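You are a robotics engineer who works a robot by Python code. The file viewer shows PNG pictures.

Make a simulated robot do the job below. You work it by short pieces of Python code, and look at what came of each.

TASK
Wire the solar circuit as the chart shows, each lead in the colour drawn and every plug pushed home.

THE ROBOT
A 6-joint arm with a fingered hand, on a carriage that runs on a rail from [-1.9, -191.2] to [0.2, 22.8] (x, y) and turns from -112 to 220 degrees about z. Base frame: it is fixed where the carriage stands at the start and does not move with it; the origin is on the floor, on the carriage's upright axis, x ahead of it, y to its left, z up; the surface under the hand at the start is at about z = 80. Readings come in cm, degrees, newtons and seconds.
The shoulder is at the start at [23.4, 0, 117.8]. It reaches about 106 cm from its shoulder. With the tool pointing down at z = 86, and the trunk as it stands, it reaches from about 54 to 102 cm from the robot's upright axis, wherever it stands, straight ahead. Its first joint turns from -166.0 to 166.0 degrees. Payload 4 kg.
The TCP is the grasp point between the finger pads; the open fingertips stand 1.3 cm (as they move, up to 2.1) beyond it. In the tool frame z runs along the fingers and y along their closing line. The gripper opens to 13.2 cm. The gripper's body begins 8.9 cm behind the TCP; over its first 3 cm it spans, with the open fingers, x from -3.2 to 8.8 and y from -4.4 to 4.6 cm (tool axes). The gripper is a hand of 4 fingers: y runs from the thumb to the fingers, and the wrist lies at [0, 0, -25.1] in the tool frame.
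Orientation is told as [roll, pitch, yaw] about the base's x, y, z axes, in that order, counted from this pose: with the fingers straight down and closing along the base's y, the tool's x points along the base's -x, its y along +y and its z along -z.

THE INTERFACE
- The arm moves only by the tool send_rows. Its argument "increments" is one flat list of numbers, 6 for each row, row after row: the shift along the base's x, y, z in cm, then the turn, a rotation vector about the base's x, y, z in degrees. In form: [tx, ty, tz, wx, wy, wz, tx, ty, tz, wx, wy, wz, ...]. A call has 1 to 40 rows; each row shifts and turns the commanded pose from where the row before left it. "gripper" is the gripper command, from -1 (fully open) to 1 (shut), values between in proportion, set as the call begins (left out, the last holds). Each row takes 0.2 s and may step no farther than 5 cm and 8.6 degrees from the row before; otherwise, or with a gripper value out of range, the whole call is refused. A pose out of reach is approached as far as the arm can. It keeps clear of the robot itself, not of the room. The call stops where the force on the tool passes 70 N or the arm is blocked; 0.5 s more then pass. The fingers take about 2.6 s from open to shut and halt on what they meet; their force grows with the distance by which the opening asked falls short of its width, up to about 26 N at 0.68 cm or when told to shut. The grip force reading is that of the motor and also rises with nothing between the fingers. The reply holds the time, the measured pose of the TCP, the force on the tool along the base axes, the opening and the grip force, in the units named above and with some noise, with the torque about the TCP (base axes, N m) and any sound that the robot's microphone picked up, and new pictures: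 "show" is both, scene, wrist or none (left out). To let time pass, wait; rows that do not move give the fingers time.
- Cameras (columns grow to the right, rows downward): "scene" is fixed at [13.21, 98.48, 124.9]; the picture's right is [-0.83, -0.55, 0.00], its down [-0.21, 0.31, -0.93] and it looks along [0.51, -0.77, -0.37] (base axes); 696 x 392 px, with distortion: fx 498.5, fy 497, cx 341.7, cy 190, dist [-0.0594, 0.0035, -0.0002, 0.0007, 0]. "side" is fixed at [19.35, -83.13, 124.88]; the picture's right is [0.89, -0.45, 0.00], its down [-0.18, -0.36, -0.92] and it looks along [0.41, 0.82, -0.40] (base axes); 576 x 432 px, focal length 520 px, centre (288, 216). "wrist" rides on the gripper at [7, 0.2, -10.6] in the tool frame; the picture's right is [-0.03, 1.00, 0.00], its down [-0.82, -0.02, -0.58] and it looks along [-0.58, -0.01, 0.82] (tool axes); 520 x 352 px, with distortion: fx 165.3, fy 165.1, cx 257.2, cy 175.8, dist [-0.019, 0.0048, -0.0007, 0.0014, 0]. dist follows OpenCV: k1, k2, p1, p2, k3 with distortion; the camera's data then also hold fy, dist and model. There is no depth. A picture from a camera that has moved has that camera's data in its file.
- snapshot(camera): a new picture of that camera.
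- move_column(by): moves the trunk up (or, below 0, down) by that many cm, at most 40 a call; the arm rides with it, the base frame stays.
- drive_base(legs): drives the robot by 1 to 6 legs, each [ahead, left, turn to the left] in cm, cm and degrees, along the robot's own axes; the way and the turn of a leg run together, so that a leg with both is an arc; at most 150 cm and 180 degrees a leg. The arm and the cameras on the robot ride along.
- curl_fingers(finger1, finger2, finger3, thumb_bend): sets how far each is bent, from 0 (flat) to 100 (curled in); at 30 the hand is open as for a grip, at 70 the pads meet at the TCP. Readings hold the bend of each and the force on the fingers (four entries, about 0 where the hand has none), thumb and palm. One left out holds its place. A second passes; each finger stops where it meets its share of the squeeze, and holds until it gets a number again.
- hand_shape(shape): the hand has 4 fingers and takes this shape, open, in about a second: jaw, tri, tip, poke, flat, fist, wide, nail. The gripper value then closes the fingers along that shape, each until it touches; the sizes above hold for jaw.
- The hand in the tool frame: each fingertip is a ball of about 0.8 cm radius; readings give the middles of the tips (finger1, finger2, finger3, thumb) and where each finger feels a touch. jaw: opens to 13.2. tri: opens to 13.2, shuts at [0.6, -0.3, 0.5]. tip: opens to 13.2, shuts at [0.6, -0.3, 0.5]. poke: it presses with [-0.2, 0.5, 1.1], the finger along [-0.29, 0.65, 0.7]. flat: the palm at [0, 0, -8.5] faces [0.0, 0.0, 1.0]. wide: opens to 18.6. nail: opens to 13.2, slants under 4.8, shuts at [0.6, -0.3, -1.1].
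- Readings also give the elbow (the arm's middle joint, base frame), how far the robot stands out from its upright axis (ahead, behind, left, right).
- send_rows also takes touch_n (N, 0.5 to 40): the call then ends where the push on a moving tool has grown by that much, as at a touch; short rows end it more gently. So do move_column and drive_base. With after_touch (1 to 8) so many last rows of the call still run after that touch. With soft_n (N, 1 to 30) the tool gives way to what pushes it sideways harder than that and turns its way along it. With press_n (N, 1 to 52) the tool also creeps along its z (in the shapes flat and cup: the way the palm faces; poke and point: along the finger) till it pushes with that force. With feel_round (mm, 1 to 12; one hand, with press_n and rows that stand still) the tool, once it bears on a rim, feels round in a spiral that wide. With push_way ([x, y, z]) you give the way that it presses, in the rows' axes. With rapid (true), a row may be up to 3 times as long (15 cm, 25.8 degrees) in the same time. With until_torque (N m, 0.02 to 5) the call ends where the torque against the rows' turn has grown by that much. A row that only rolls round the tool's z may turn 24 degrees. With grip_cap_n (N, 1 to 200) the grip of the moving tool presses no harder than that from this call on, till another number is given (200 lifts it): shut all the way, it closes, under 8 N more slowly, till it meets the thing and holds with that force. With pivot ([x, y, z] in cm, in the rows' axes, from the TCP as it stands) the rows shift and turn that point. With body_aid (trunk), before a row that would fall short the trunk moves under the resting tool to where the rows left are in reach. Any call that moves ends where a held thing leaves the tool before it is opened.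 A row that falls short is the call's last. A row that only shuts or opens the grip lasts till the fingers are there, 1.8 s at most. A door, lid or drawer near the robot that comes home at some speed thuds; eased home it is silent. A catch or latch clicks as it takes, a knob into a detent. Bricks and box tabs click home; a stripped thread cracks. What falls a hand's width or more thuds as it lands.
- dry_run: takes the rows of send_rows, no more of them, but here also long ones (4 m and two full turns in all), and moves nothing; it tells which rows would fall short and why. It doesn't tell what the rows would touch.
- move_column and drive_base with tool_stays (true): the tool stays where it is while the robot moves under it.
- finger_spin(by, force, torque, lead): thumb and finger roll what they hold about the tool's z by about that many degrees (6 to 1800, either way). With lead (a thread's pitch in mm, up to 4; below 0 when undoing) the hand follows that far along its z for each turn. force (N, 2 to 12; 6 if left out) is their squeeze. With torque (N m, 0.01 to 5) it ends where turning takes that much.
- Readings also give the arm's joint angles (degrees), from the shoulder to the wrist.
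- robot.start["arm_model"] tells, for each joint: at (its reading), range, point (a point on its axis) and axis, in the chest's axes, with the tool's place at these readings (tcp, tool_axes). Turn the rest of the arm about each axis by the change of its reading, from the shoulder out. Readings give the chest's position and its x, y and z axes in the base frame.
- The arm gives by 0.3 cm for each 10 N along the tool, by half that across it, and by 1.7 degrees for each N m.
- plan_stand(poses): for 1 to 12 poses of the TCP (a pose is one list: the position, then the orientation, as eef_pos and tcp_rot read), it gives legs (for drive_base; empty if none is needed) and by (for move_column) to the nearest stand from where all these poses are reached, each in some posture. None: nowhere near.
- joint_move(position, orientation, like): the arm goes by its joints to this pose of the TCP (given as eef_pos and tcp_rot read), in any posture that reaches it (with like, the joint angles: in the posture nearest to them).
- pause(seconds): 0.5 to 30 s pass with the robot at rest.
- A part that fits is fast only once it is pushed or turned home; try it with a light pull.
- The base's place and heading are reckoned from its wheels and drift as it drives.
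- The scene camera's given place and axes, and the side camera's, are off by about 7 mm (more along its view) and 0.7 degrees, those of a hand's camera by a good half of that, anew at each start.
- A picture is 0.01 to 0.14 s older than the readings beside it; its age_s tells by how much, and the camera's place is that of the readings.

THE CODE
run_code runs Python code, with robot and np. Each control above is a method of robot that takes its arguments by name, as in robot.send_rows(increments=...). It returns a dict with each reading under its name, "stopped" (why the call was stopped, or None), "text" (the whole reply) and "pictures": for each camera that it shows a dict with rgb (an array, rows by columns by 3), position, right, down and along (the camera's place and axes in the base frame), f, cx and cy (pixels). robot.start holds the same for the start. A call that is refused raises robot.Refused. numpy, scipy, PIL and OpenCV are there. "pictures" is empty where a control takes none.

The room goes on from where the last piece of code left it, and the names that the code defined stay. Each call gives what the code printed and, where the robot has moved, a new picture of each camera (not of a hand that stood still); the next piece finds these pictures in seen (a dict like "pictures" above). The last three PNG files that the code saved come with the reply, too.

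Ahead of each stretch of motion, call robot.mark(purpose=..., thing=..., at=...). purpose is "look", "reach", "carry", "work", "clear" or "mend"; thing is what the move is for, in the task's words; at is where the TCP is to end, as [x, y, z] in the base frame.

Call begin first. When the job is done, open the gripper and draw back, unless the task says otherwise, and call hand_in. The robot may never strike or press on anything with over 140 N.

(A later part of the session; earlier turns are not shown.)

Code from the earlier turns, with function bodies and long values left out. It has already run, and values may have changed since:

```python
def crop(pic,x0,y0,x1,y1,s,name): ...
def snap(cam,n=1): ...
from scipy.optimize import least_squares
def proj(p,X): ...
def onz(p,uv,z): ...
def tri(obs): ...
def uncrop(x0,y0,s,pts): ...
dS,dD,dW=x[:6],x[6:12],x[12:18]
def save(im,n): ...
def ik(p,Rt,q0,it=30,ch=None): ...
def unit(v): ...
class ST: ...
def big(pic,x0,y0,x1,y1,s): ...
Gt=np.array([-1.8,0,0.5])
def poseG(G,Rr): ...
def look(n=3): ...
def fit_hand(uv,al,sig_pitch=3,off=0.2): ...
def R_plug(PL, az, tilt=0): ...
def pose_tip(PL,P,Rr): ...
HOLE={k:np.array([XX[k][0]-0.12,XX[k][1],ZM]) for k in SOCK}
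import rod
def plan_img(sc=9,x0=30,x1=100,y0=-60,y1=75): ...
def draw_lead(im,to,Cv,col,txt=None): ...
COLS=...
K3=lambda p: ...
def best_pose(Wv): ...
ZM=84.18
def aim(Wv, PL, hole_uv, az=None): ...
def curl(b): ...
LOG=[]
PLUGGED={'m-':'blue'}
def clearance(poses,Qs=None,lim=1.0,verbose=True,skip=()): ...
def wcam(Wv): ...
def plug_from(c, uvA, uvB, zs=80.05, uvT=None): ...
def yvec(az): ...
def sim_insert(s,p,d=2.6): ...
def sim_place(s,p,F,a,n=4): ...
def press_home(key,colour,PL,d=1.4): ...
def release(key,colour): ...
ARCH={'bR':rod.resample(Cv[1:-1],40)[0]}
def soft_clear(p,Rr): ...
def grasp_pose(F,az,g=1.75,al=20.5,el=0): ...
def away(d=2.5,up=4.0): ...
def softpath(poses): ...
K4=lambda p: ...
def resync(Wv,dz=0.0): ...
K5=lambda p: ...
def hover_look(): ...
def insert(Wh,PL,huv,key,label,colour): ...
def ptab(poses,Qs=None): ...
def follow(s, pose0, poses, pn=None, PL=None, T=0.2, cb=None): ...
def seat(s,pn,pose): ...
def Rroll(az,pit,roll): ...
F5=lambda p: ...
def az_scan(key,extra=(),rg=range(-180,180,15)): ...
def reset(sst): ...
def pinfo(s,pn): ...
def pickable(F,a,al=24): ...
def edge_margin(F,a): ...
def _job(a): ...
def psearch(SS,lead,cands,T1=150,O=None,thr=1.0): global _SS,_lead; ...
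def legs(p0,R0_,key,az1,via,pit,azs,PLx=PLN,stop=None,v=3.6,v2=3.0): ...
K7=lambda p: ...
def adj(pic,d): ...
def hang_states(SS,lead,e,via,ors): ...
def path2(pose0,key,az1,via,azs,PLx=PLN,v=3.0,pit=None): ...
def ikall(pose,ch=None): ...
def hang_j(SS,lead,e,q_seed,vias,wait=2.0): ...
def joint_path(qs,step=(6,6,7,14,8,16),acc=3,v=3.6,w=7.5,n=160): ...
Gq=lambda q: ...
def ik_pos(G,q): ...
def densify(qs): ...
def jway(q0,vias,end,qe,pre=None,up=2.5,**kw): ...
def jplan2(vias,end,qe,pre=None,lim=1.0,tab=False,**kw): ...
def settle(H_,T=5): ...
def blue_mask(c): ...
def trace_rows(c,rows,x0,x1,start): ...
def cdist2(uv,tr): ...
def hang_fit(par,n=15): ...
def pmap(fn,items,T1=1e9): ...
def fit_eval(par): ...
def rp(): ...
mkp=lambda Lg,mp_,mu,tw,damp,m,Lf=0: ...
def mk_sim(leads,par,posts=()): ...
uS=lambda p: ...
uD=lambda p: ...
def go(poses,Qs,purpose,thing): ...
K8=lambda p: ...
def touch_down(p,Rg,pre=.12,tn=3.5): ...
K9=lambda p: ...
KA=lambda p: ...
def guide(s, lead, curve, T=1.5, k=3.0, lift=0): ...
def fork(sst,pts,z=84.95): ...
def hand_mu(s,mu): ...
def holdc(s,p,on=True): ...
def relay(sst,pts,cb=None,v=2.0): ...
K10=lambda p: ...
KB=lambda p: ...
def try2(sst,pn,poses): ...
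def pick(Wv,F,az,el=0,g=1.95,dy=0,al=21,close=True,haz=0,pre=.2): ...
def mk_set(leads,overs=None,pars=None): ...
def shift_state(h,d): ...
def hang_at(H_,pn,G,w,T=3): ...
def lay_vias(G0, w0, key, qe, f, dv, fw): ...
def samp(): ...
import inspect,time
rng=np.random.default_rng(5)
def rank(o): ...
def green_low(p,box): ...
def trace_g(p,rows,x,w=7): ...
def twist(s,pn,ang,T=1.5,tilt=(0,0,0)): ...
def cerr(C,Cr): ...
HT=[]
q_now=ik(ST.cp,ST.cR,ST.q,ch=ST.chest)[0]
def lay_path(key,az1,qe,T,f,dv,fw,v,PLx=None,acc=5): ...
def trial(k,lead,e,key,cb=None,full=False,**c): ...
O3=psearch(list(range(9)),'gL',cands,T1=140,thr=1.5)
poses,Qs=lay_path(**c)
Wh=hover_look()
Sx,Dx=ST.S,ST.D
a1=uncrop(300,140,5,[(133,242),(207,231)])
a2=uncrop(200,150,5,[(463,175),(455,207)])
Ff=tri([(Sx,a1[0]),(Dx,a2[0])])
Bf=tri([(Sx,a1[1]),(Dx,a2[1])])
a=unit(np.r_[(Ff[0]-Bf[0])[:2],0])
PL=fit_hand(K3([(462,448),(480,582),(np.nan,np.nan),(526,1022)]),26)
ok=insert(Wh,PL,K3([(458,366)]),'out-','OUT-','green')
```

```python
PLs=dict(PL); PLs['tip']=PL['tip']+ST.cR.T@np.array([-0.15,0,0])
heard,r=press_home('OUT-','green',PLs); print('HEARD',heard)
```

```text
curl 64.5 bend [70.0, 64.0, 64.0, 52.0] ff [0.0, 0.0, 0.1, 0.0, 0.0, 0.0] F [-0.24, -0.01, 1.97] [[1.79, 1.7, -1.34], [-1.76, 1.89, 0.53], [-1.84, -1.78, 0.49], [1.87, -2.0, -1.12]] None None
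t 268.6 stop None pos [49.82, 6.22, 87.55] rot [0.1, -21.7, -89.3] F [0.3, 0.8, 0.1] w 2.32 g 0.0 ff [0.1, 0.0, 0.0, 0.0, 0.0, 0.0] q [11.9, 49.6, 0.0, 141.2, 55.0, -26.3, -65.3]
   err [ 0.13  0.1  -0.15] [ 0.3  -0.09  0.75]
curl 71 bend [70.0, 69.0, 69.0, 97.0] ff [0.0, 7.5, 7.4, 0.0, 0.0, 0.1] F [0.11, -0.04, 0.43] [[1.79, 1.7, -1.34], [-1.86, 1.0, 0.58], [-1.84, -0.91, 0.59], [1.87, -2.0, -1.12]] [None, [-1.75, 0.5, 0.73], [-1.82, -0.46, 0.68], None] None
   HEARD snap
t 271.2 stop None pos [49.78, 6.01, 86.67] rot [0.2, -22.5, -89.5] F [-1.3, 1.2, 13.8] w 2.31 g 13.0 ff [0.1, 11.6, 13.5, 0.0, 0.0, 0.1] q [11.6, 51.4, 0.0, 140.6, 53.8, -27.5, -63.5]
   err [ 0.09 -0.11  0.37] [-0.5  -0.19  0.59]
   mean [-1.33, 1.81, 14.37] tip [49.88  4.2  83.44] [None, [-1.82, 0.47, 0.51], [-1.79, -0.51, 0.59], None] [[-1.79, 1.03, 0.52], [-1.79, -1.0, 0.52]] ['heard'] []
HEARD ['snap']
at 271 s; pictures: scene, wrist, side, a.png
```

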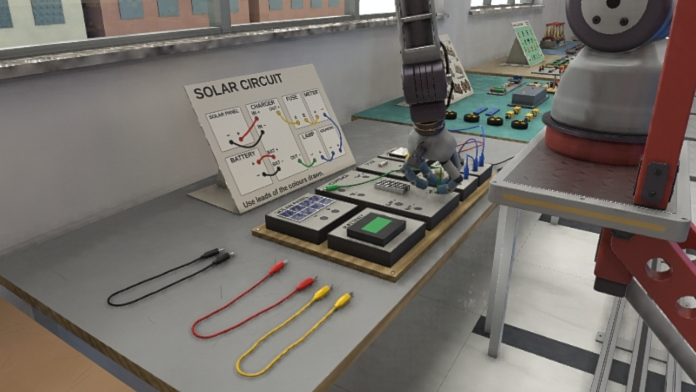

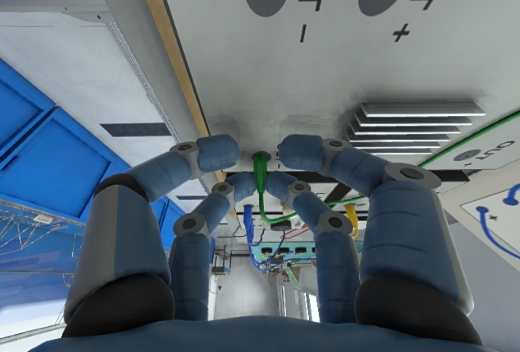

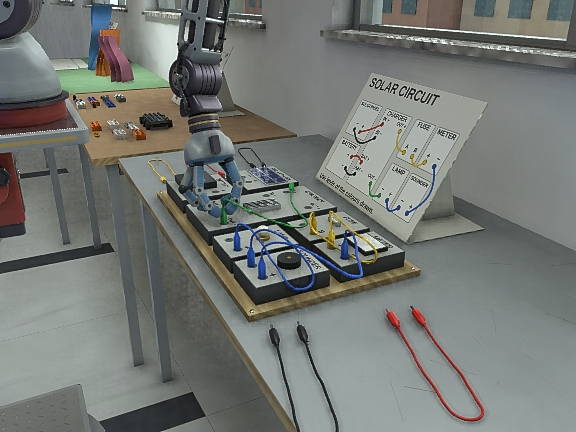

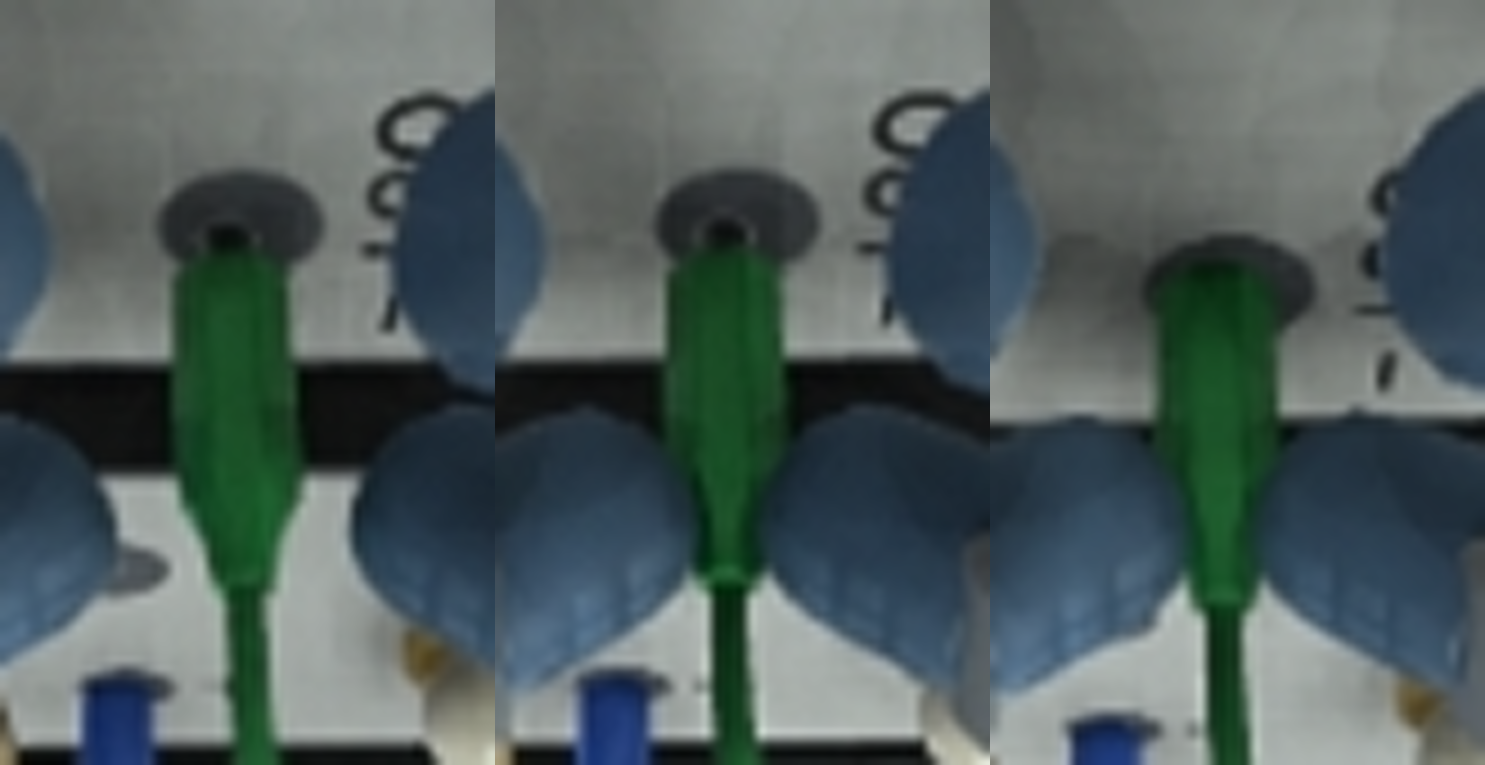

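```python
Wv=release('out-','green')
Sx=adj(snap('scene',2),dS);Dx=adj(snap('side',2),dD)
save(np.hstack([big(Sx,300,140,480,230,5),big(Dx,200,150,330,240,5)]),'b.png')
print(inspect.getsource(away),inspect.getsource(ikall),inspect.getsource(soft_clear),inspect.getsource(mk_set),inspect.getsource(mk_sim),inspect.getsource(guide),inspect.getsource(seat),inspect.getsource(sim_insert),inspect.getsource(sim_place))
hp=grasp_pose(np.array([70.8,16.2,84.73]),57,g=1.95,al=23); hp=(hp[0]+[0,0,3],hp[1]); print(ikall(hp))
az_scan('lamp-')
```

```text
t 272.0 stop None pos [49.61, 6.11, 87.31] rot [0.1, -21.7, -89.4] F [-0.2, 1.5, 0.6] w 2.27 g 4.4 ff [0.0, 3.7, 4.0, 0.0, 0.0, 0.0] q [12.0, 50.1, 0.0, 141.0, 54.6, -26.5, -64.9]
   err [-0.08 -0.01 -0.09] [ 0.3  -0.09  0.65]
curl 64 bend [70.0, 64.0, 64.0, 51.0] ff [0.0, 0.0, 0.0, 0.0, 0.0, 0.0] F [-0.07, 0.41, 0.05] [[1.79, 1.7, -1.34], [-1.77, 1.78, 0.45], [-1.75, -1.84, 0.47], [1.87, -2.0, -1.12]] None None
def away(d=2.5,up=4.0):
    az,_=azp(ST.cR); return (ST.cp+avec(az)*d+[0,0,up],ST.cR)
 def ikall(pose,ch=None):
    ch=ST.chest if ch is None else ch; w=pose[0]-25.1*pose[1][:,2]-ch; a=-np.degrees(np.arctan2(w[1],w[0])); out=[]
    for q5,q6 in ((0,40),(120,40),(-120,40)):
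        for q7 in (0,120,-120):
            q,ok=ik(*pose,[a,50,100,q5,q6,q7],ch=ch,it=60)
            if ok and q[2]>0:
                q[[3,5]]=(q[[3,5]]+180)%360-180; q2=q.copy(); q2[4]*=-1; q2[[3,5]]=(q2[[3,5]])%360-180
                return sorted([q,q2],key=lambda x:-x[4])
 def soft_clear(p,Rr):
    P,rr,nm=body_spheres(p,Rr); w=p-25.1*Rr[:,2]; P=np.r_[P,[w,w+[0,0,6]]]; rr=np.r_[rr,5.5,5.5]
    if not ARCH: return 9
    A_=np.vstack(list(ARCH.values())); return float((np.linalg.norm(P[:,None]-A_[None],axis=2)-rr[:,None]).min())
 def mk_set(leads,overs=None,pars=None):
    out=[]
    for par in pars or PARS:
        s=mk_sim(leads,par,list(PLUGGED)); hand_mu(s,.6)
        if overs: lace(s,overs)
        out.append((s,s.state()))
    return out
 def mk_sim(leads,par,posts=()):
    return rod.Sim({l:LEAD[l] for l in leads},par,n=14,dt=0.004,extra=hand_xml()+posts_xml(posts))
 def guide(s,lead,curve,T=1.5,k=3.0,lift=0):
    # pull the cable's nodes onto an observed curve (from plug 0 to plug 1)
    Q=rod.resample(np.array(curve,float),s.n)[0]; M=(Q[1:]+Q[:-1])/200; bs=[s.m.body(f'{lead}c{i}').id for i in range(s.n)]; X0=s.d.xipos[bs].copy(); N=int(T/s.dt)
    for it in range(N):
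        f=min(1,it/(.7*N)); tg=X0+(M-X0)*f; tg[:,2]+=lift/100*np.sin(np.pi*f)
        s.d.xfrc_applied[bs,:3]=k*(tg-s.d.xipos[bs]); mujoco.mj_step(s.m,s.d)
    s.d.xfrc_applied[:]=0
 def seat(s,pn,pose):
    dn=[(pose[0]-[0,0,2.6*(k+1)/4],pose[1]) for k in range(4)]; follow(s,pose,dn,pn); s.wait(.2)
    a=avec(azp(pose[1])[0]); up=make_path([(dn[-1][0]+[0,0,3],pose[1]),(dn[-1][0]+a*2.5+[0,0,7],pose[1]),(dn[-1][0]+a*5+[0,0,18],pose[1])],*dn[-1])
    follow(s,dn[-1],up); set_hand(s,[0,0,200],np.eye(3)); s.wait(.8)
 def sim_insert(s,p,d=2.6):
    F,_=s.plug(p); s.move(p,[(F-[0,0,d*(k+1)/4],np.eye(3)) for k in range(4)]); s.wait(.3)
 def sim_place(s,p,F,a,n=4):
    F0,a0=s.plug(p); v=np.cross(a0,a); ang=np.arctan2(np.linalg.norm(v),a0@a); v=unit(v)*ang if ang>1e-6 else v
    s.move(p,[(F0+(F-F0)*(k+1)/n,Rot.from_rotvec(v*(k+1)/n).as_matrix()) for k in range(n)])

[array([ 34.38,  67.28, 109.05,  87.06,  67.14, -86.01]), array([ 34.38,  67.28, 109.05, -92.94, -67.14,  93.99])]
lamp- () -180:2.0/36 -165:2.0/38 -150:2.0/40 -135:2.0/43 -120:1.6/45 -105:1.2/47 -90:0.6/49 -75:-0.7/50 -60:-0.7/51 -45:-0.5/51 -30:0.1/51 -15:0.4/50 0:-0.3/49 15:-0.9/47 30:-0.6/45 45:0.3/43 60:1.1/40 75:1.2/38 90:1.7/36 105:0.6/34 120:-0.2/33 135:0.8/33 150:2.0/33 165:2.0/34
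at 273 s; pictures: scene, wrist, side, a.png, b.png
```

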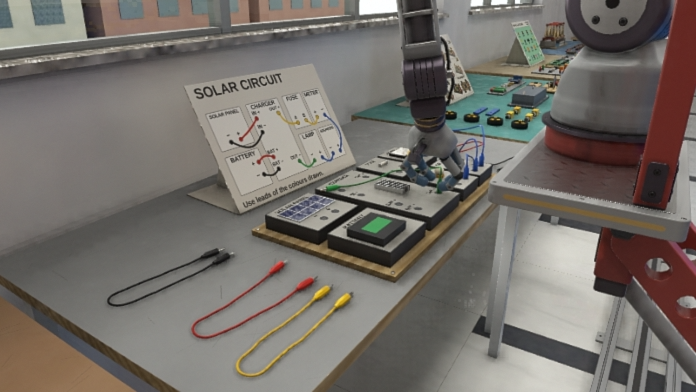

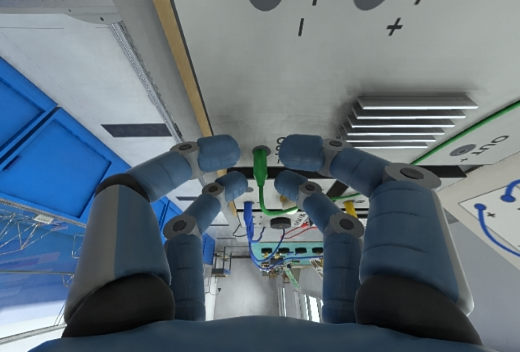

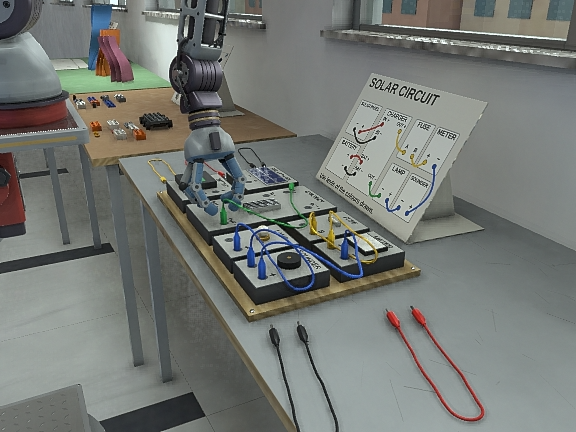

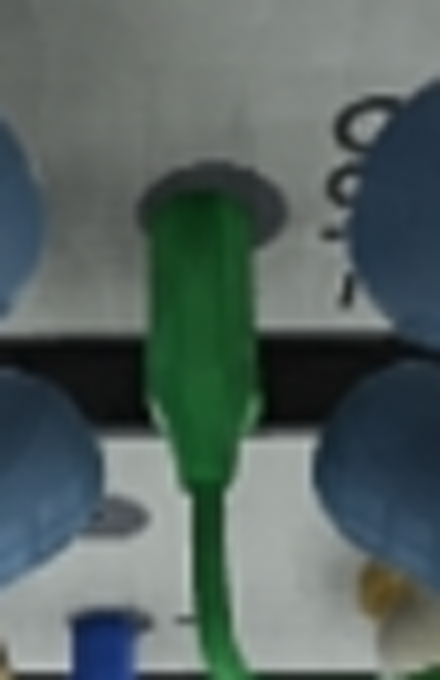

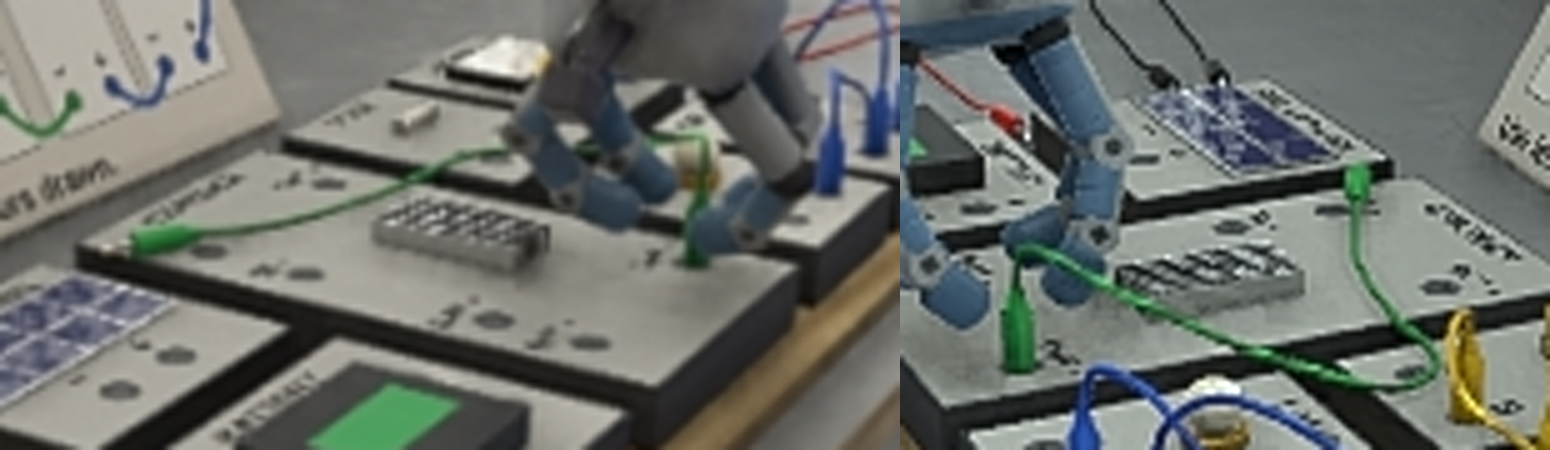

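```python
print({k:(v.shape,v[:,2].max().round(1)) for k,v in ARCH.items()})
ARCH['g']=np.array([[49.7,4.1,88],[49.9,3.8,89.5],[51,2.5,89.6],[53,.5,88],[56,-1.5,86.3],[59,-3.5,85]])
Fg=np.array([70.7,16.2,84.73]); azg=59
hp=grasp_pose(Fg,azg,g=1.95,al=23); hp=(hp[0]+[0,0,3],hp[1]); qe=ikall(hp)[0]
poses,Qs=jplan2([((59,11.5,95),(70,20,-76))],hp,qe,pre=away(2,4),up=2.5,v=3.2,w=8.2,acc=3,tab=True)
```

```text
{'bR': ((41, 3), np.float64(93.1))}
rows 16 margin [130.  51.   5.  79.  48.  87.] q6 nearest 0: 2.1 end [ 34.  67. 108.  85.  67. -85.]
close: [(('tip', 'plug out-'), (0.74, 0))]
soft [1, 2, 3, 4, 6, 8, 9, 11, 12, 12, 13, 12, 11, 10, 9, 8]
0 [49.73  4.66 88.53] [ 90. 112.] roll -0 [ 11.  48. 141.  58. -26. -67.]
1 [49.85  5.58 90.29] [ 90. 112.] roll 0 [ 10.  45. 142.  63. -24. -71.]
2 [50.96  7.03 91.82] [ 87. 106.] roll 2 [ 11.  41. 142.  67. -17. -74.]
3 [52.57  7.99 92.47] [83. 99.] roll 4 [ 13.  38. 141.  68. -10. -75.]
4 [54.19  8.92 93.03] [80. 93.] roll 5 [ 16.  37. 139.  69.  -2. -75.]
5 [55.82  9.83 93.65] [78. 86.] roll 6 [ 19.  36. 137.  69.   5. -75.]
6 [57.43 10.74 94.19] [75. 78.] roll 6 [ 21.  36. 135.  70.  13. -76.]
7 [59.04 11.56 94.46] [73. 71.] roll 6 [ 24.  37. 132.  71.  20. -76.]
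8 [60.66 12.18 94.03] [70. 64.] roll 5 [ 26.  40. 129.  72.  28. -77.]
9 [62.33 12.64 93.4 ] [68. 57.] roll 4 [ 28.  44. 126.  74.  35. -78.]
10 [63.99 13.13 92.72] [65. 49.] roll 3 [ 30.  48. 123.  77.  42. -79.]
11 [65.64 13.57 92.07] [63. 42.] roll 2 [ 32.  52. 119.  79.  49. -81.]
12 [67.33 14.04 91.4 ] [61. 34.] roll 1 [ 33.  57. 116.  81.  57. -82.]
13 [68.95 14.42 90.45] [60. 27.] roll 0 [ 34.  62. 112.  83.  64. -83.]
14 [69.58 14.5  88.95] [59. 24.] roll 0 [ 34.  66. 109.  84.  67. -84.]
15 [69.7  14.53 87.95] [59. 23.] roll -0 [ 34.  67. 108.  85.  67. -85.]
at 273 s; pictures: none, as the robot has not moved
```

```python
r=go(poses,Qs,'reach','second green plug')
Wv=look(); crop(Wv,225,135,305,225,12,'a.png')
```

```text
dry: every row is in reach
fingertips at the last pose, as now bent (base frame): [[71.1, 13.3, 91.8], [71.3, 13.5, 87.8], [68.2, 15.3, 87.8], [67.9, 15.4, 91.7]]
t 276.9 stop None pos [69.7, 14.62, 89.58] rot [1.7, 67.0, -119.3] F [-0.2, -0.3, 0.3] w 2.28 g 0.1 ff [0.0, 0.0, 0.1, 0.1, 0.1, 0.1] q [34.7, 67.6, 0.0, 107.7, 84.7, 67.4, -85.7]
   err [-0.12 -0.12 -0.22] [-0.33 -0.57  0.14]
at 277 s; pictures: scene, wrist, side, a.png
```

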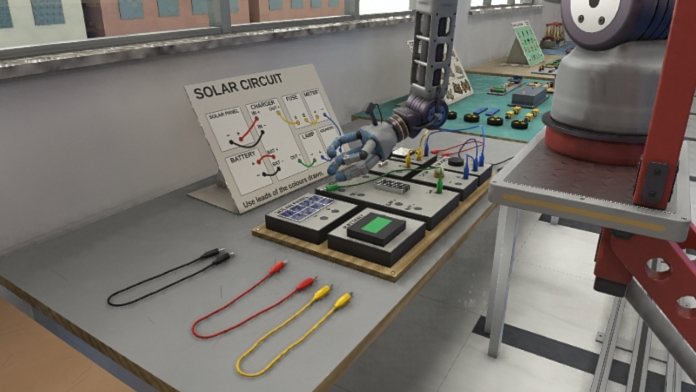

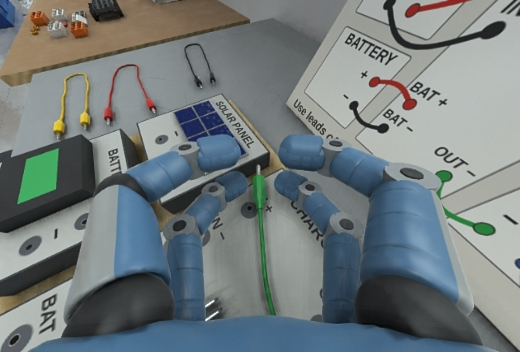

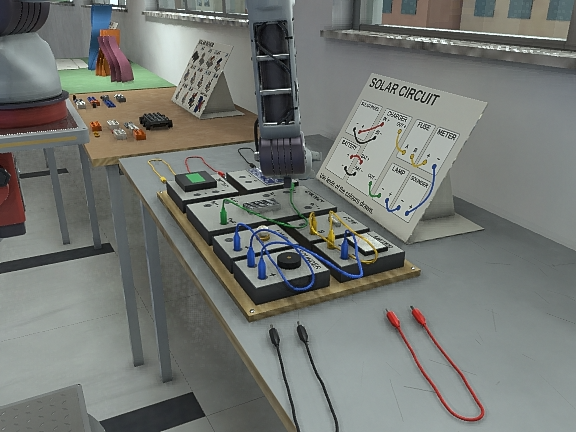

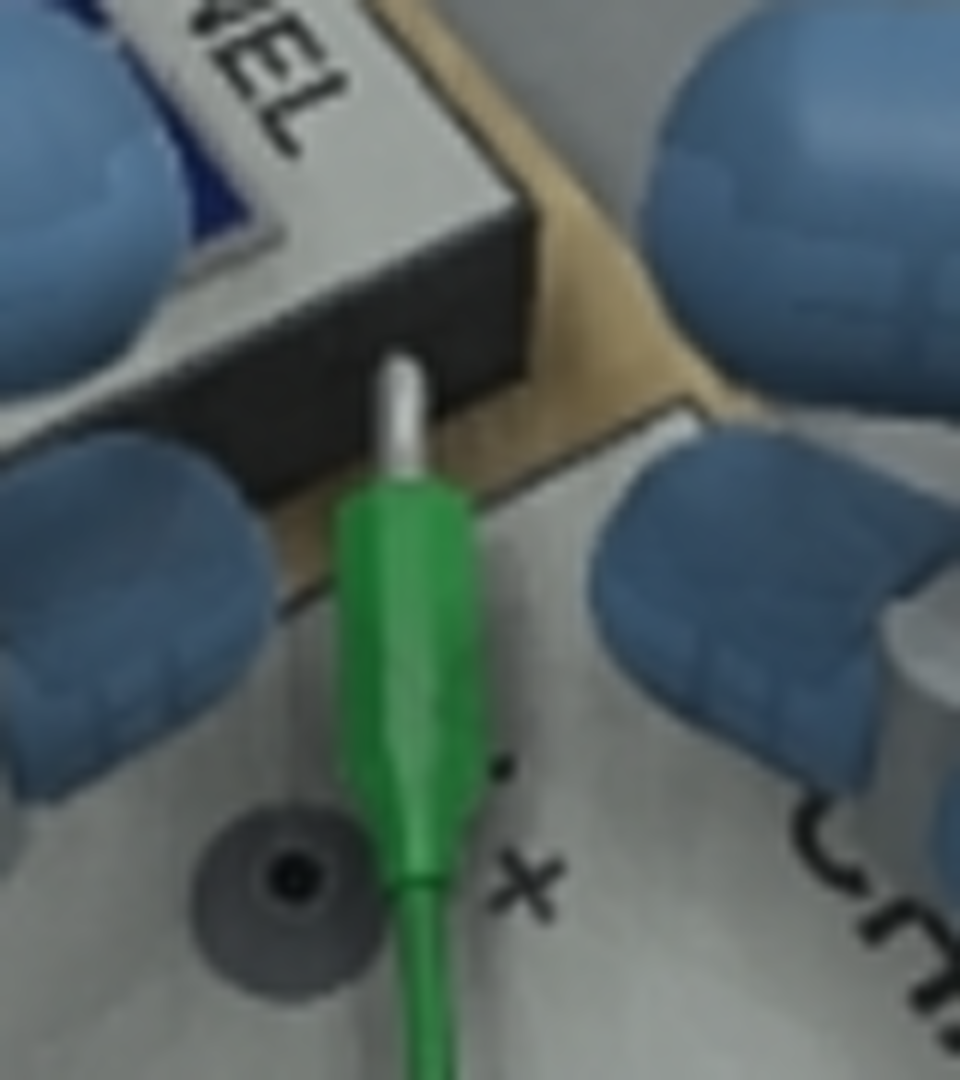

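```python
def pick(Wv,F,az,el=0,g=1.95,dy=0,al=21,close=True,haz=0,pre=.2,roll=0.1):
    pb,Rb=best_pose(Wv); off=ST.cp-pb; E=ST.cR@Rb.T
    p,Rg=grasp_pose(F,az,g=g,el=el,al=al); G=p+Rg@Gt
    Rg=Rroll(az+haz,al-min(el,0),roll); p=poseG(G,Rg)[0]+off+dy*yvec(az); clearance([(p,Rg)],lim=0.4); Rg=E@Rg
    r,tt=touch_down(p,Rg,pre=pre,tn=4.0)
    good=tt[0] is None and tt[3] is None and any(t is not None for t in tt) and all(t is None or (abs(t[1])<2.3 and t[2]>0.7) for t in tt)
    Wa=look(2); ims=[big(Wa,225,135,305,225,9)]; resync(Wa,-0.02*r['mean force'][2] if r.get('mean force') else -.1)
    if good and close:
        curl(75); Wa=look(2); ims.append(big(Wa,225,135,305,225,9))
    else: print('NOT CLOSED')
    save(np.hstack(ims),'a.png'); return Wa
Fq,azq=plug_from(wcam(Wv),K4([(406,482)]),K4([(420,885)]),zs=84.2,uvT=K4([(402,352)]))
print('in+ bore',onz(wcam(Wv),K4([(293,878)]),ZM),HOLE['in+'])
robot.mark(purpose='reach',thing='second green plug',at=[float(x) for x in grasp_pose(Fq,azq,g=1.95,al=22)[0]])
Wg=pick(Wv,Fq,azq,al=22)
```

```text
pin 1.70 F [70.79 16.66 84.75] az 60.1 len 3.41
in+ bore [[68.43 14.55 84.18]] [68.16 14.22 84.18]
close: [(('dist', 'box3'), (0.17, 0)), (('tip', 'box3'), (0.24, 0))]
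t 280.4 stop None pos [70.07, 15.1, 86.92] rot [0.4, 68.0, -119.8] F [0.5, -1.5, 6.3] w 2.31 g 2.8 ff [0.0, 4.8, 1.2, 0.1, 0.1, 0.1] q [34.3, 71.9, 0.0, 104.2, 84.4, 68.3, -86.0]
   err [ 0.15 -0.14  0.62] [-0.46 -0.85 -0.23]
G [69.97 14.92 85.06] mean [0.07, -1.05, 6.49] [None, [-2.31, 1.65, 1.55], [-2.32, -1.75, 1.41], None]
curl 75 bend [70.0, 70.0, 67.0, 52.0] ff [0.0, 4.4, 8.1, 0.1, 0.0, 0.1] F [-0.25, 0.59, 4.62] [[1.79, 1.7, -1.34], [-1.73, 1.04, 0.28], [-1.84, -1.33, 0.36], [1.87, -2.0, -1.12]] [None, [-1.98, 0.41, 0.23], [-2.07, -1.05, 0.8], None] None
at 282 s; pictures: scene, wrist, side, a.png
```

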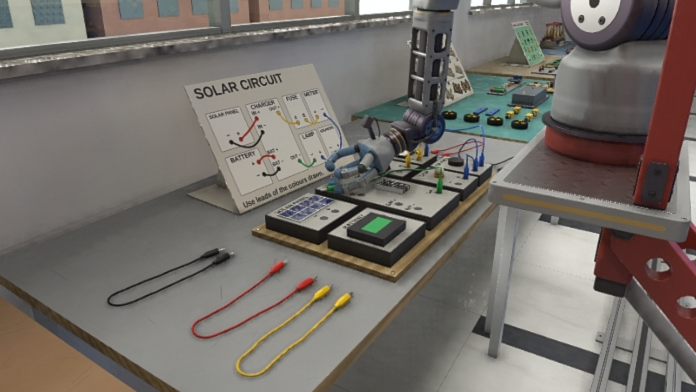

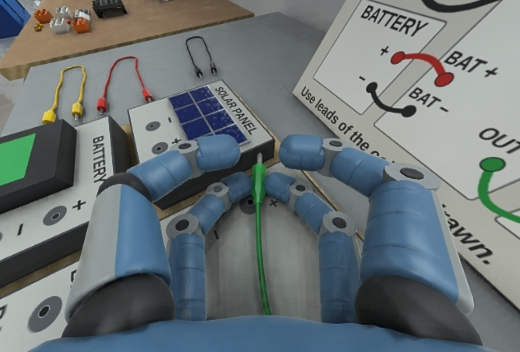

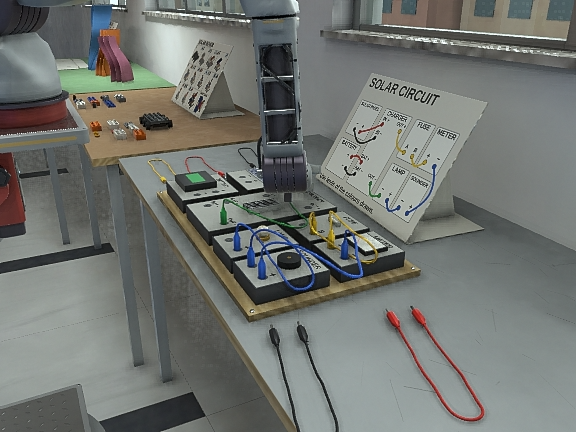

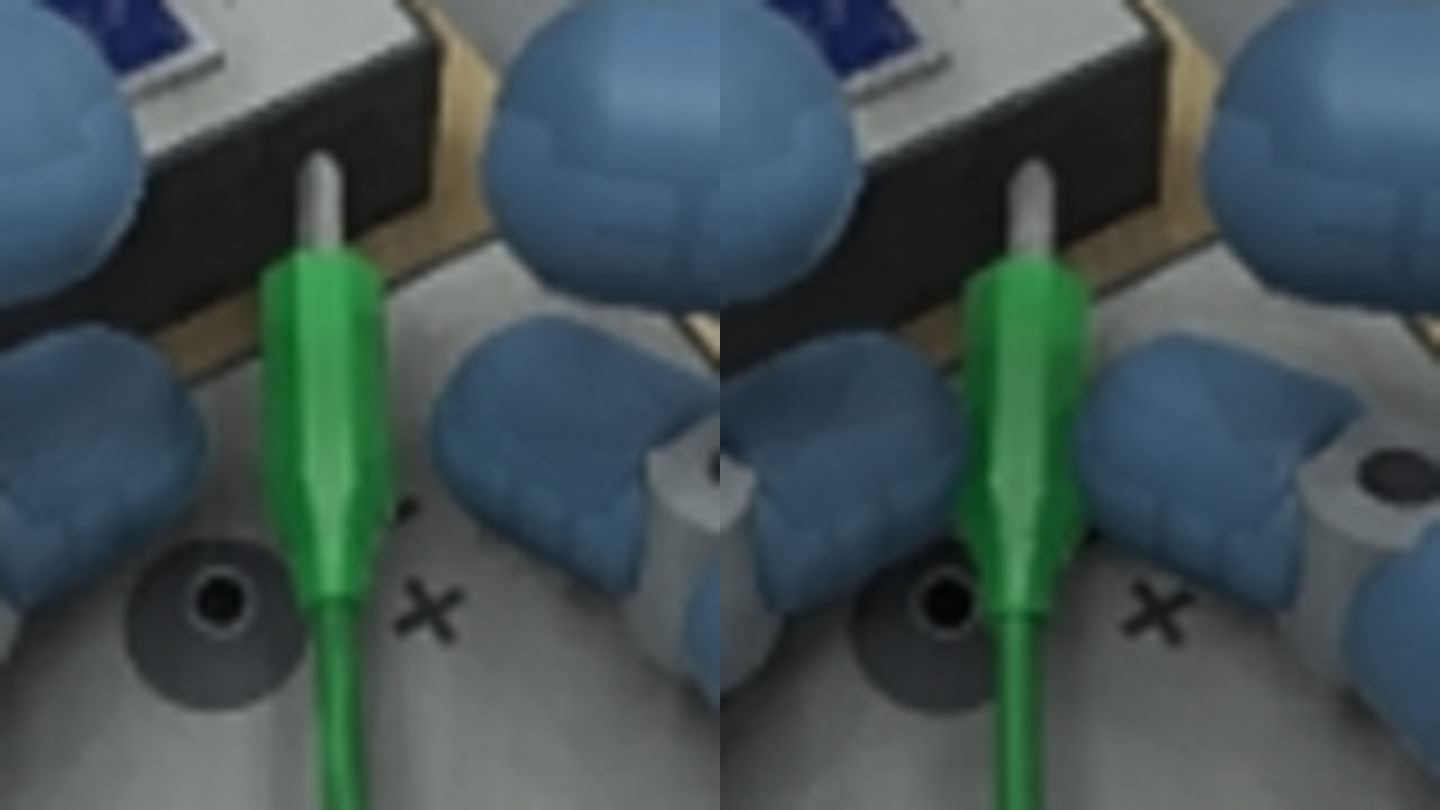

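```python
PL=fit_hand(K5([(1033,158),(1028,258),(1020,500),(1020,615)]),22)
uv=uncrop(200,150,5,[(400,372),(480,387),(530,372),(533,350),(490,310),(460,260),(457,205)]); flat=onz(Dx,uv,84.4); print(flat)
Fn=ST.cp+ST.cR@PL['F']; an=ST.cR@PL['a']; print(Fn,an)
cur=np.r_[[[49.7,4.1,87.6],[49.9,3.6,89.3],[51.5,2.3,88.6],[54.5,0,86.3]],flat[:-1],[Fn-3.4*an]]
del PLUGGED['out-']
c=dict(O3[0][1]); SG=[]
PLsv=PL; PL=PLs; qn_sv=q_now
for k in range(6):
    trial(k,'gL',**c); s=HT[k][0][0]
    holdc(s,'gL1',False) if False else None
    s.hold('gL1'); sim_place(s,'gL1',Fn,an); guide(s,'gL',cur,T=1.0); s.wait(1.0); SG.append((s,s.state())); print(s.curve('gL')[8],pinfo(s,'gL0'),pinfo(s,'gL1'))
PL=PLsv; PLUGGED['out-']='green'
for a in (60,75,90,150,165,180,-165,-150):
    hv=pose_tip(PL,HOLE['lamp-']+[0,0,1],R_plug(PL,a)); print(a,ikall(hv))
im,to=plan_img(14,40,85,-25,35)
for s,st in SG: draw_lead(im,to,reset((s,st)).curve('gL'),COLS[0])
draw_lead(im,to,cur,COLS[2]); save(im,'a.png')
```

```text
F [-1.24 -0.18  2.22] pitch 23.3 yaw 2.0 g 1.89 tip [-0.6  -0.13  3.69] res [-0.13  0.09  0.02  0.03  0.5  -1.27 -0.4   0.43  0.04  0.43]
[[59.01 -1.36 84.4 ]
 [61.09 -3.94 84.4 ]
 [63.42 -3.56 84.4 ]
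 [64.52 -1.78 84.4 ]
 [64.9   2.5  84.4 ]
 [66.32  7.88 84.4 ]
 [69.23 13.83 84.4 ]]
[70.66 16.6  84.81] [0.53 0.85 0.02]
[61.83 -2.62 86.02] gL0 [49.8  3.8 84.3] az -55 el -83 gL1 [70.7 16.6 84.8] az 58 el 1
[61.6  -2.53 86.  ] gL0 [49.8  3.8 84.3] az -56 el -83 gL1 [70.7 16.6 84.8] az 58 el 1
[62.47 -2.96 85.98] gL0 [49.8  3.8 84.3] az -55 el -83 gL1 [70.7 16.6 84.8] az 58 el 1
[62.28 -2.6  86.11] gL0 [49.8  3.8 84.3] az -55 el -83 gL1 [70.7 16.6 84.8] az 58 el 1
[61.82 -2.64 86.06] gL0 [49.8  3.8 84.3] az -55 el -83 gL1 [70.7 16.6 84.8] az 58 el 1
[61.62 -2.44 86.  ] gL0 [49.8  3.8 84.3] az -55 el -83 gL1 [70.7 16.6 84.8] az 58 el 1
60 [array([ 22.43,  49.16, 129.57, -75.06,  23.66,  81.96]), array([ 22.43,  49.16, 129.57, 104.94, -23.66, -98.04])]
75 [array([ 22.01,  48.73, 134.46, -99.76,  23.71,  93.01]), array([ 22.01,  48.73, 134.46,  80.24, -23.71, -86.99])]
90 [array([  22.91,   48.68,  139.15, -123.47,   26.82,  101.71]), array([ 22.91,  48.68, 139.15,  56.53, -26.82, -78.29])]
150 [array([ 42.31,  50.16, 148.58, 175.4 ,  42.  ,  81.34]), array([ 42.31,  50.16, 148.58,  -4.6 , -42.  , -98.66])]
165 [array([ 48.55,  49.77, 147.2 , 162.22,  39.03,  72.07]), array([  48.55,   49.77,  147.2 ,  -17.78,  -39.03, -107.93])]
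180 [array([ 53.42,  49.19, 144.4 , 147.51,  33.79,  66.51]), array([  53.42,   49.19,  144.4 ,  -32.49,  -33.79, -113.49])]
-165 [array([ 56.51,  48.75, 140.53, 129.52,  28.23,  66.79]), array([  56.51,   48.75,  140.53,  -50.48,  -28.23, -113.21])]
-150 [array([ 57.91,  48.67, 135.97, 106.93,  24.32,  73.8 ]), array([  57.91,   48.67,  135.97,  -73.07,  -24.32, -106.2 ])]
at 282 s; pictures: a.png
```

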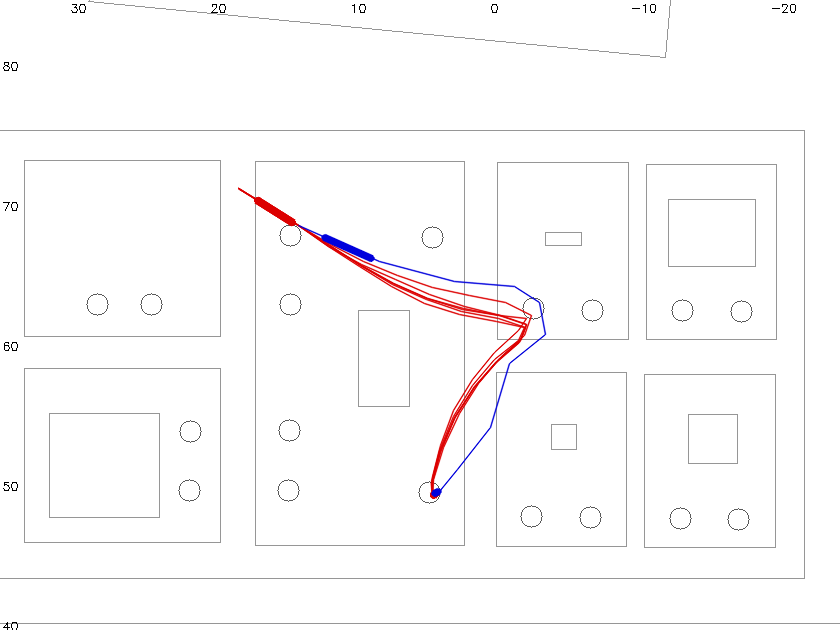

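```python
q_now=ik(ST.cp,ST.cR,ST.q,ch=ST.chest)[0]
def carry2(key,az1,qe,vias,v=3.0,acc=3):
    end=pose_tip(PL,HOLE[key]+[0,0,1.0],R_plug(PL,az1)); w0=q_now[3:]; w1=np.array(qe[3:])
    ps,Qs=jway(q_now,[(G,w0+(w1-w0)*b) for G,b in vias],end,qe,pre=(ST.cp+[0,0,2.2],ST.cR),v=v,w=8.2,acc=acc); ps[-1]=end; return ps,Qs
def dens(C,n=6): 
    t=np.linspace(0,len(C)-1,n*len(C)); return np.c_[[np.interp(t,np.arange(len(C)),C[:,k]) for k in range(3)]].T
def loop_eval(c,SS=None,pn='gL1',free=('fA','out+','cbat+','cbat-','in+','in-'),ks=(0,2,4)):
    ps,Qs=carry2(**c); out=[]
    for k in ks:
        C1,C2=try2((SS or SG)[k],pn,ps); Cd=dens(C2); out.append((min(np.linalg.norm(Cd[:,:2]-HOLE[f][:2],axis=1).min() for f in free),C2))
    return min(o[0] for o in out),out,len(ps)
QE={a:ikall(pose_tip(PL,HOLE['lamp-']+[0,0,1],R_plug(PL,a)))[1] for a in (60,75,90)}
cands=[]
for i in range(200):
    a=int(rng.choice([60,75,90])); 
    G1=[round(rng.uniform(46,66)),round(rng.uniform(-2,16)),round(rng.uniform(94,112))]
    G2=[round(rng.uniform(42,54)),round(rng.uniform(-10,6)),round(rng.uniform(95,112))]
    cands.append(dict(key='lamp-',az1=a,qe=QE[a].round(0).tolist(),vias=[(G1,round(rng.uniform(.3,.7),1))]+([(G2,round(rng.uniform(.7,1),1))] if rng.random()<.7 else [])))
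O4=pmap(loop_eval,cands,T1=140); O4.sort(key=lambda o:-(min(o[1][0],7)-.05*o[1][2])); print(len(O4))
im,to=plan_img(14,35,85,-25,35)
for i,(c,o) in enumerate(O4[:8]):
    print(c['az1'],c['vias'],'%.1f'%o[0],o[2],[x[1][8].round(1).tolist() for x in o[1]])
    if i<3:
        for x in o[1]: draw_lead(im,to,x[1],COLS[i])
save(im,'a.png')
```

```text
200
75 [([65, 7, 95], 0.4)] 10.1 15 [[34.5, 1.3, 90.3], [34.4, 1.3, 89.0], [34.7, 2.1, 89.3]]
60 [([49, 6, 99], 0.6)] 10.1 16 [[34.5, 1.6, 90.0], [34.4, 1.6, 88.7], [34.7, 2.4, 89.2]]
90 [([54, 11, 95], 0.6)] 10.1 16 [[34.6, 1.0, 91.0], [34.4, 1.0, 89.4], [34.6, 1.8, 89.5]]
90 [([56, 9, 95], 0.4)] 10.1 16 [[34.6, 1.0, 90.7], [34.4, 1.0, 89.3], [34.6, 1.8, 89.5]]
75 [([50, 4, 98], 0.6)] 10.1 16 [[34.5, 1.3, 90.3], [34.4, 1.3, 89.0], [34.6, 2.1, 89.3]]
60 [([58, 14, 95], 0.4)] 10.1 16 [[34.5, 1.6, 90.0], [34.4, 1.6, 88.7], [34.7, 2.4, 89.2]]
75 [([55, 15, 96], 0.4)] 10.1 16 [[34.5, 1.3, 90.7], [34.4, 1.3, 89.1], [34.6, 2.1, 89.3]]
75 [([52, 4, 103], 0.7)] 10.1 17 [[34.5, 1.3, 90.3], [34.4, 1.3, 89.0], [34.7, 2.1, 89.3]]
at 282 s; pictures: a.png
```

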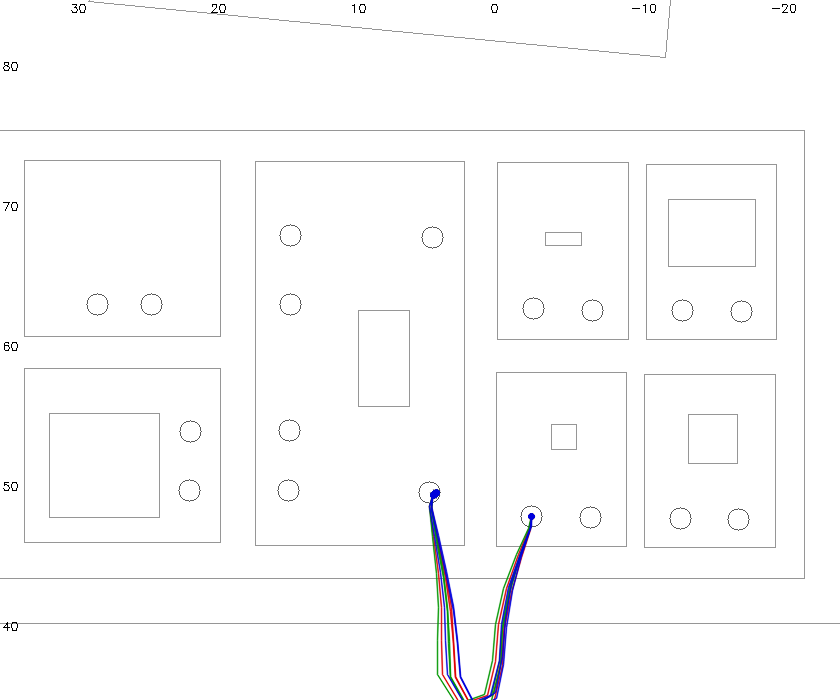

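```python
from collections import Counter
print(Counter([tuple((x[1][8]/4).round().astype(int)*4) for c,o in O4 for x in o[1]]).most_common(12))
print(LOG[-1]['text'])
Sx=adj(snap('scene',2),dS);Dx=adj(snap('side',2),dD)
save(np.hstack([big(Sx,460,100,696,260,3),big(Dx,0,60,160,220,3)]),'a.png')
```

```text
[((np.int64(36), np.int64(0), np.int64(88)), 329), ((np.int64(36), np.int64(4), np.int64(88)), 129), ((np.int64(36), np.int64(0), np.int64(92)), 128), ((np.int64(36), np.int64(4), np.int64(92)), 2), ((np.int64(36), np.int64(4), np.int64(84)), 2), ((np.int64(36), np.int64(4), np.int64(96)), 2), ((np.int64(40), np.int64(4), np.int64(100)), 2), ((np.int64(60), np.int64(-4), np.int64(100)), 2), ((np.int64(60), np.int64(-4), np.int64(96)), 2), ((np.int64(52), np.int64(-4), np.int64(104)), 1), ((np.int64(44), np.int64(-8), np.int64(84)), 1)]
time: 281.6
eef_pos: [69.86, 15.12, 86.81]
tcp_rot: [-0.6, 68.1, -120.6]
contact_force: [-0.3, 0.5, 3.9]
mean force: [-0.25, 0.59, 4.62]
torque: [0.03, 0.06, -0.02]
width: 2.32
grip_force: 6.3
shape: fingers
bend: [70.0, 70.0, 67.0, 52.0]
finger forces: [0.0, 4.4, 8.1, 0.1, 0.0, 0.1]
fingertips: [[1.79, 1.7, -1.34], [-1.73, 1.04, 0.28], [-1.84, -1.33, 0.36], [1.87, -2.0, -1.12]]
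touch: [-, [-1.98, 0.41, 0.23], [-2.07, -1.05, 0.8], -]
joint angles: [34.3, 72.0, 0.0, 104.0, 84.2, 68.5, -85.5]
elbow: [52.76, -1.41, 133.34]
trunk travel left (down, up): [-55.6, 7.2]
robot x, y, heading: [0.48, 22.2, 0.3]
stands out: [74.3, 30.0, 24.9, 236.2]
chest position: [18.42, 21.95, 124.2]
chest axes: [[1.0, 0.0022, 0.0001], [-0.0022, 1.0, 0.0], [-0.0001, 0.0, 1.0]]
at 282 s; pictures: a.png
```

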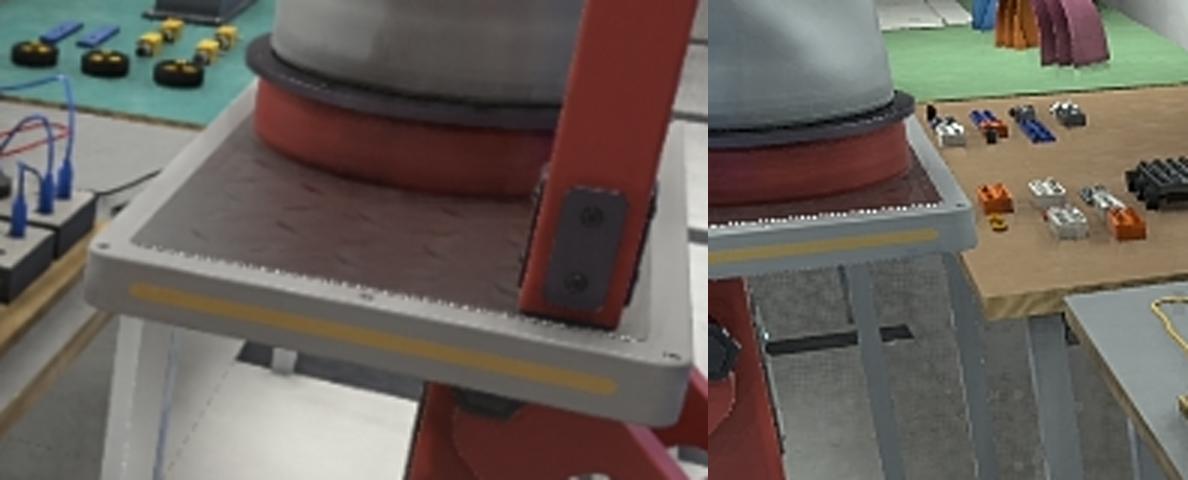

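```python
def res(x): return np.r_[proj(Sx,np.array([x[0],22+x[1],x[2]])).ravel()-[491.5,182],proj(Dx,np.array([x[0],22-x[1],x[2]])).ravel()-[88,128.5]]
s_=least_squares(res,[33,16,100]); print(s_.x,s_.fun)
c=O4[0][0]; print(c)
poses,Qs=carry2(**c); clearance(poses,Qs,1.5); softpath(poses); ptab(poses,Qs)
tr=[]; s=reset(SG[0]); follow(s,(ST.cp,ST.cR),poses,'gL1',cb=lambda s:tr.append(s.curve('gL')))
for C in tr: print(C[8].round(1),C[:,2].max().round(1))
```

```text
[ 26.79  26.9  106.22] [-1.88 -3.96 -2.73  5.2 ]
{'key': 'lamp-', 'az1': 75, 'qe': [22.0, 49.0, 134.0, 80.0, -24.0, -87.0], 'vias': [([65, 7, 95], 0.4)]}
close: [(('dist', 'box3'), (0.91, 0)), (('tip', 'box3'), (0.99, 0))]
soft [7, 9, 10, 11, 12, 12, 11, 9, 6, 4, 2, 2, 2, 1, 0]
0 [69.89 14.79 85.91] [60. 23.] roll -1 [ 34.  70. 105.  84.  68. -84.]
1 [69.64 14.21 87.6 ] [60. 26.] roll 0 [ 34.  67. 108.  83.  65. -84.]
2 [68.82 12.76 89.29] [60. 33.] roll 2 [ 34.  61. 112.  83.  58. -84.]
3 [67.7  11.13 90.88] [60. 40.] roll 5 [ 34.  55. 116.  83.  50. -85.]
4 [66.67  9.54 92.4 ] [61. 48.] roll 7 [ 33.  49. 120.  83.  43. -85.]
5 [65.52  7.9  93.86] [62. 55.] roll 10 [ 32.  44. 123.  82.  35. -85.]
6 [63.76  6.34 94.31] [63. 63.] roll 11 [ 31.  41. 126.  83.  27. -86.]
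7 [61.46  4.9  93.85] [64. 71.] roll 11 [ 30.  40. 129.  83.  19. -87.]
8 [59.01  3.46 93.3 ] [66. 79.] roll 10 [ 29.  39. 131.  84.  11. -89.]
9 [56.6   2.04 92.65] [68. 87.] roll 8 [ 27.  39. 133.  84.   4. -90.]
10 [54.18  0.6  92.15] [70. 95.] roll 6 [ 26.  40. 134.  85.  -4. -91.]
11 [51.81 -0.81 91.52] [ 72. 102.] roll 3 [ 24.  41. 135.  86. -12. -92.]
12 [49.56 -2.15 90.87] [ 74. 109.] roll -0 [ 23.  44. 135.  86. -19. -93.]
13 [48.55 -2.79 89.52] [ 75. 113.] roll -2 [ 22.  47. 135.  83. -23. -90.]
14 [48.38 -2.88 88.58] [ 75. 113.] roll -2 [ 22.  49. 134.  80. -24. -87.]
[61.8 -2.7 86. ] 91.6
[61.3 -3.1 85.7] 91.6
[60.3 -3.9 85.3] 91.6
[59.3 -4.6 84.9] 91.6
[58.6 -5.6 85.7] 92.9
[57.7 -6.9 87.3] 94.8
[56.  -8.2 88.3] 95.8
[53.4 -9.5 89. ] 95.9
[ 49.8 -10.3  90. ] 96.0
[45.1 -9.8 91.2] 96.2
[40.5 -7.7 91.7] 96.4
[37.1 -4.5 91.7] 96.5
[34.8 -2.1 91.2] 96.1
[34.2  0.4 90. ] 94.9
[34.1  1.8 90. ] 94.3
at 282 s; pictures: none, as the robot has not moved
```

```python
def loop_eval2(c):
    ps,Qs=carry2(**c); out=[]
    for k in (0,2,4):
        tr=[]; s=reset(SG[k]); follow(s,(ST.cp,ST.cR),ps,'gL1',cb=lambda s:tr.append(dens(s.curve('gL'),3))); s.wait(.3)
        P=np.vstack(tr); m=P[:,0]<58; d=np.maximum(P[m,1]+7,P[m,2]-92).min(); out.append((d,s.curve('gL')[8]))
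    return min(o[0] for o in out),out,len(ps)
cs=[c for c,o in O4 if o[0]>9 and o[2]<=21]; print(len(cs))
O5=pmap(loop_eval2,cs,T1=120); O5.sort(key=lambda o:-(min(o[1][0],3)-.2*o[1][2]))
for c,o in O5[:8]: print(c['az1'],c['vias'],'%.1f'%o[0],o[2],[x[1].round(0).tolist() for x in o[1]])
```

```text
105
60 [([58, 13, 101], 0.4), ([52, 5, 104], 0.9)] 4.0 21 [[34.0, 3.0, 92.0], [34.0, 2.0, 89.0], [35.0, 4.0, 91.0]]
60 [([55, 14, 101], 0.5), ([50, 1, 105], 0.9)] 3.6 21 [[34.0, 3.0, 92.0], [34.0, 2.0, 90.0], [35.0, 4.0, 91.0]]
75 [([63, 12, 103], 0.7), ([52, -2, 98], 1.0)] 3.5 21 [[35.0, 3.0, 92.0], [34.0, 3.0, 90.0], [35.0, 3.0, 91.0]]
75 [([55, 13, 107], 0.5), ([47, 2, 99], 0.8)] 2.9 21 [[35.0, 3.0, 92.0], [34.0, 2.0, 90.0], [35.0, 3.0, 91.0]]
60 [([55, 9, 107], 0.5)] 2.5 20 [[34.0, 2.0, 91.0], [34.0, 2.0, 89.0], [35.0, 3.0, 91.0]]
60 [([57, 13, 104], 0.6)] 2.0 19 [[34.0, 2.0, 90.0], [34.0, 2.0, 89.0], [35.0, 3.0, 91.0]]
60 [([58, 15, 106], 0.5)] 2.1 21 [[34.0, 2.0, 90.0], [34.0, 2.0, 89.0], [35.0, 3.0, 91.0]]
90 [([56, 12, 107], 0.6)] 1.9 21 [[34.0, 2.0, 92.0], [34.0, 1.0, 90.0], [35.0, 2.0, 92.0]]
at 282 s; pictures: none, as the robot has not moved
```

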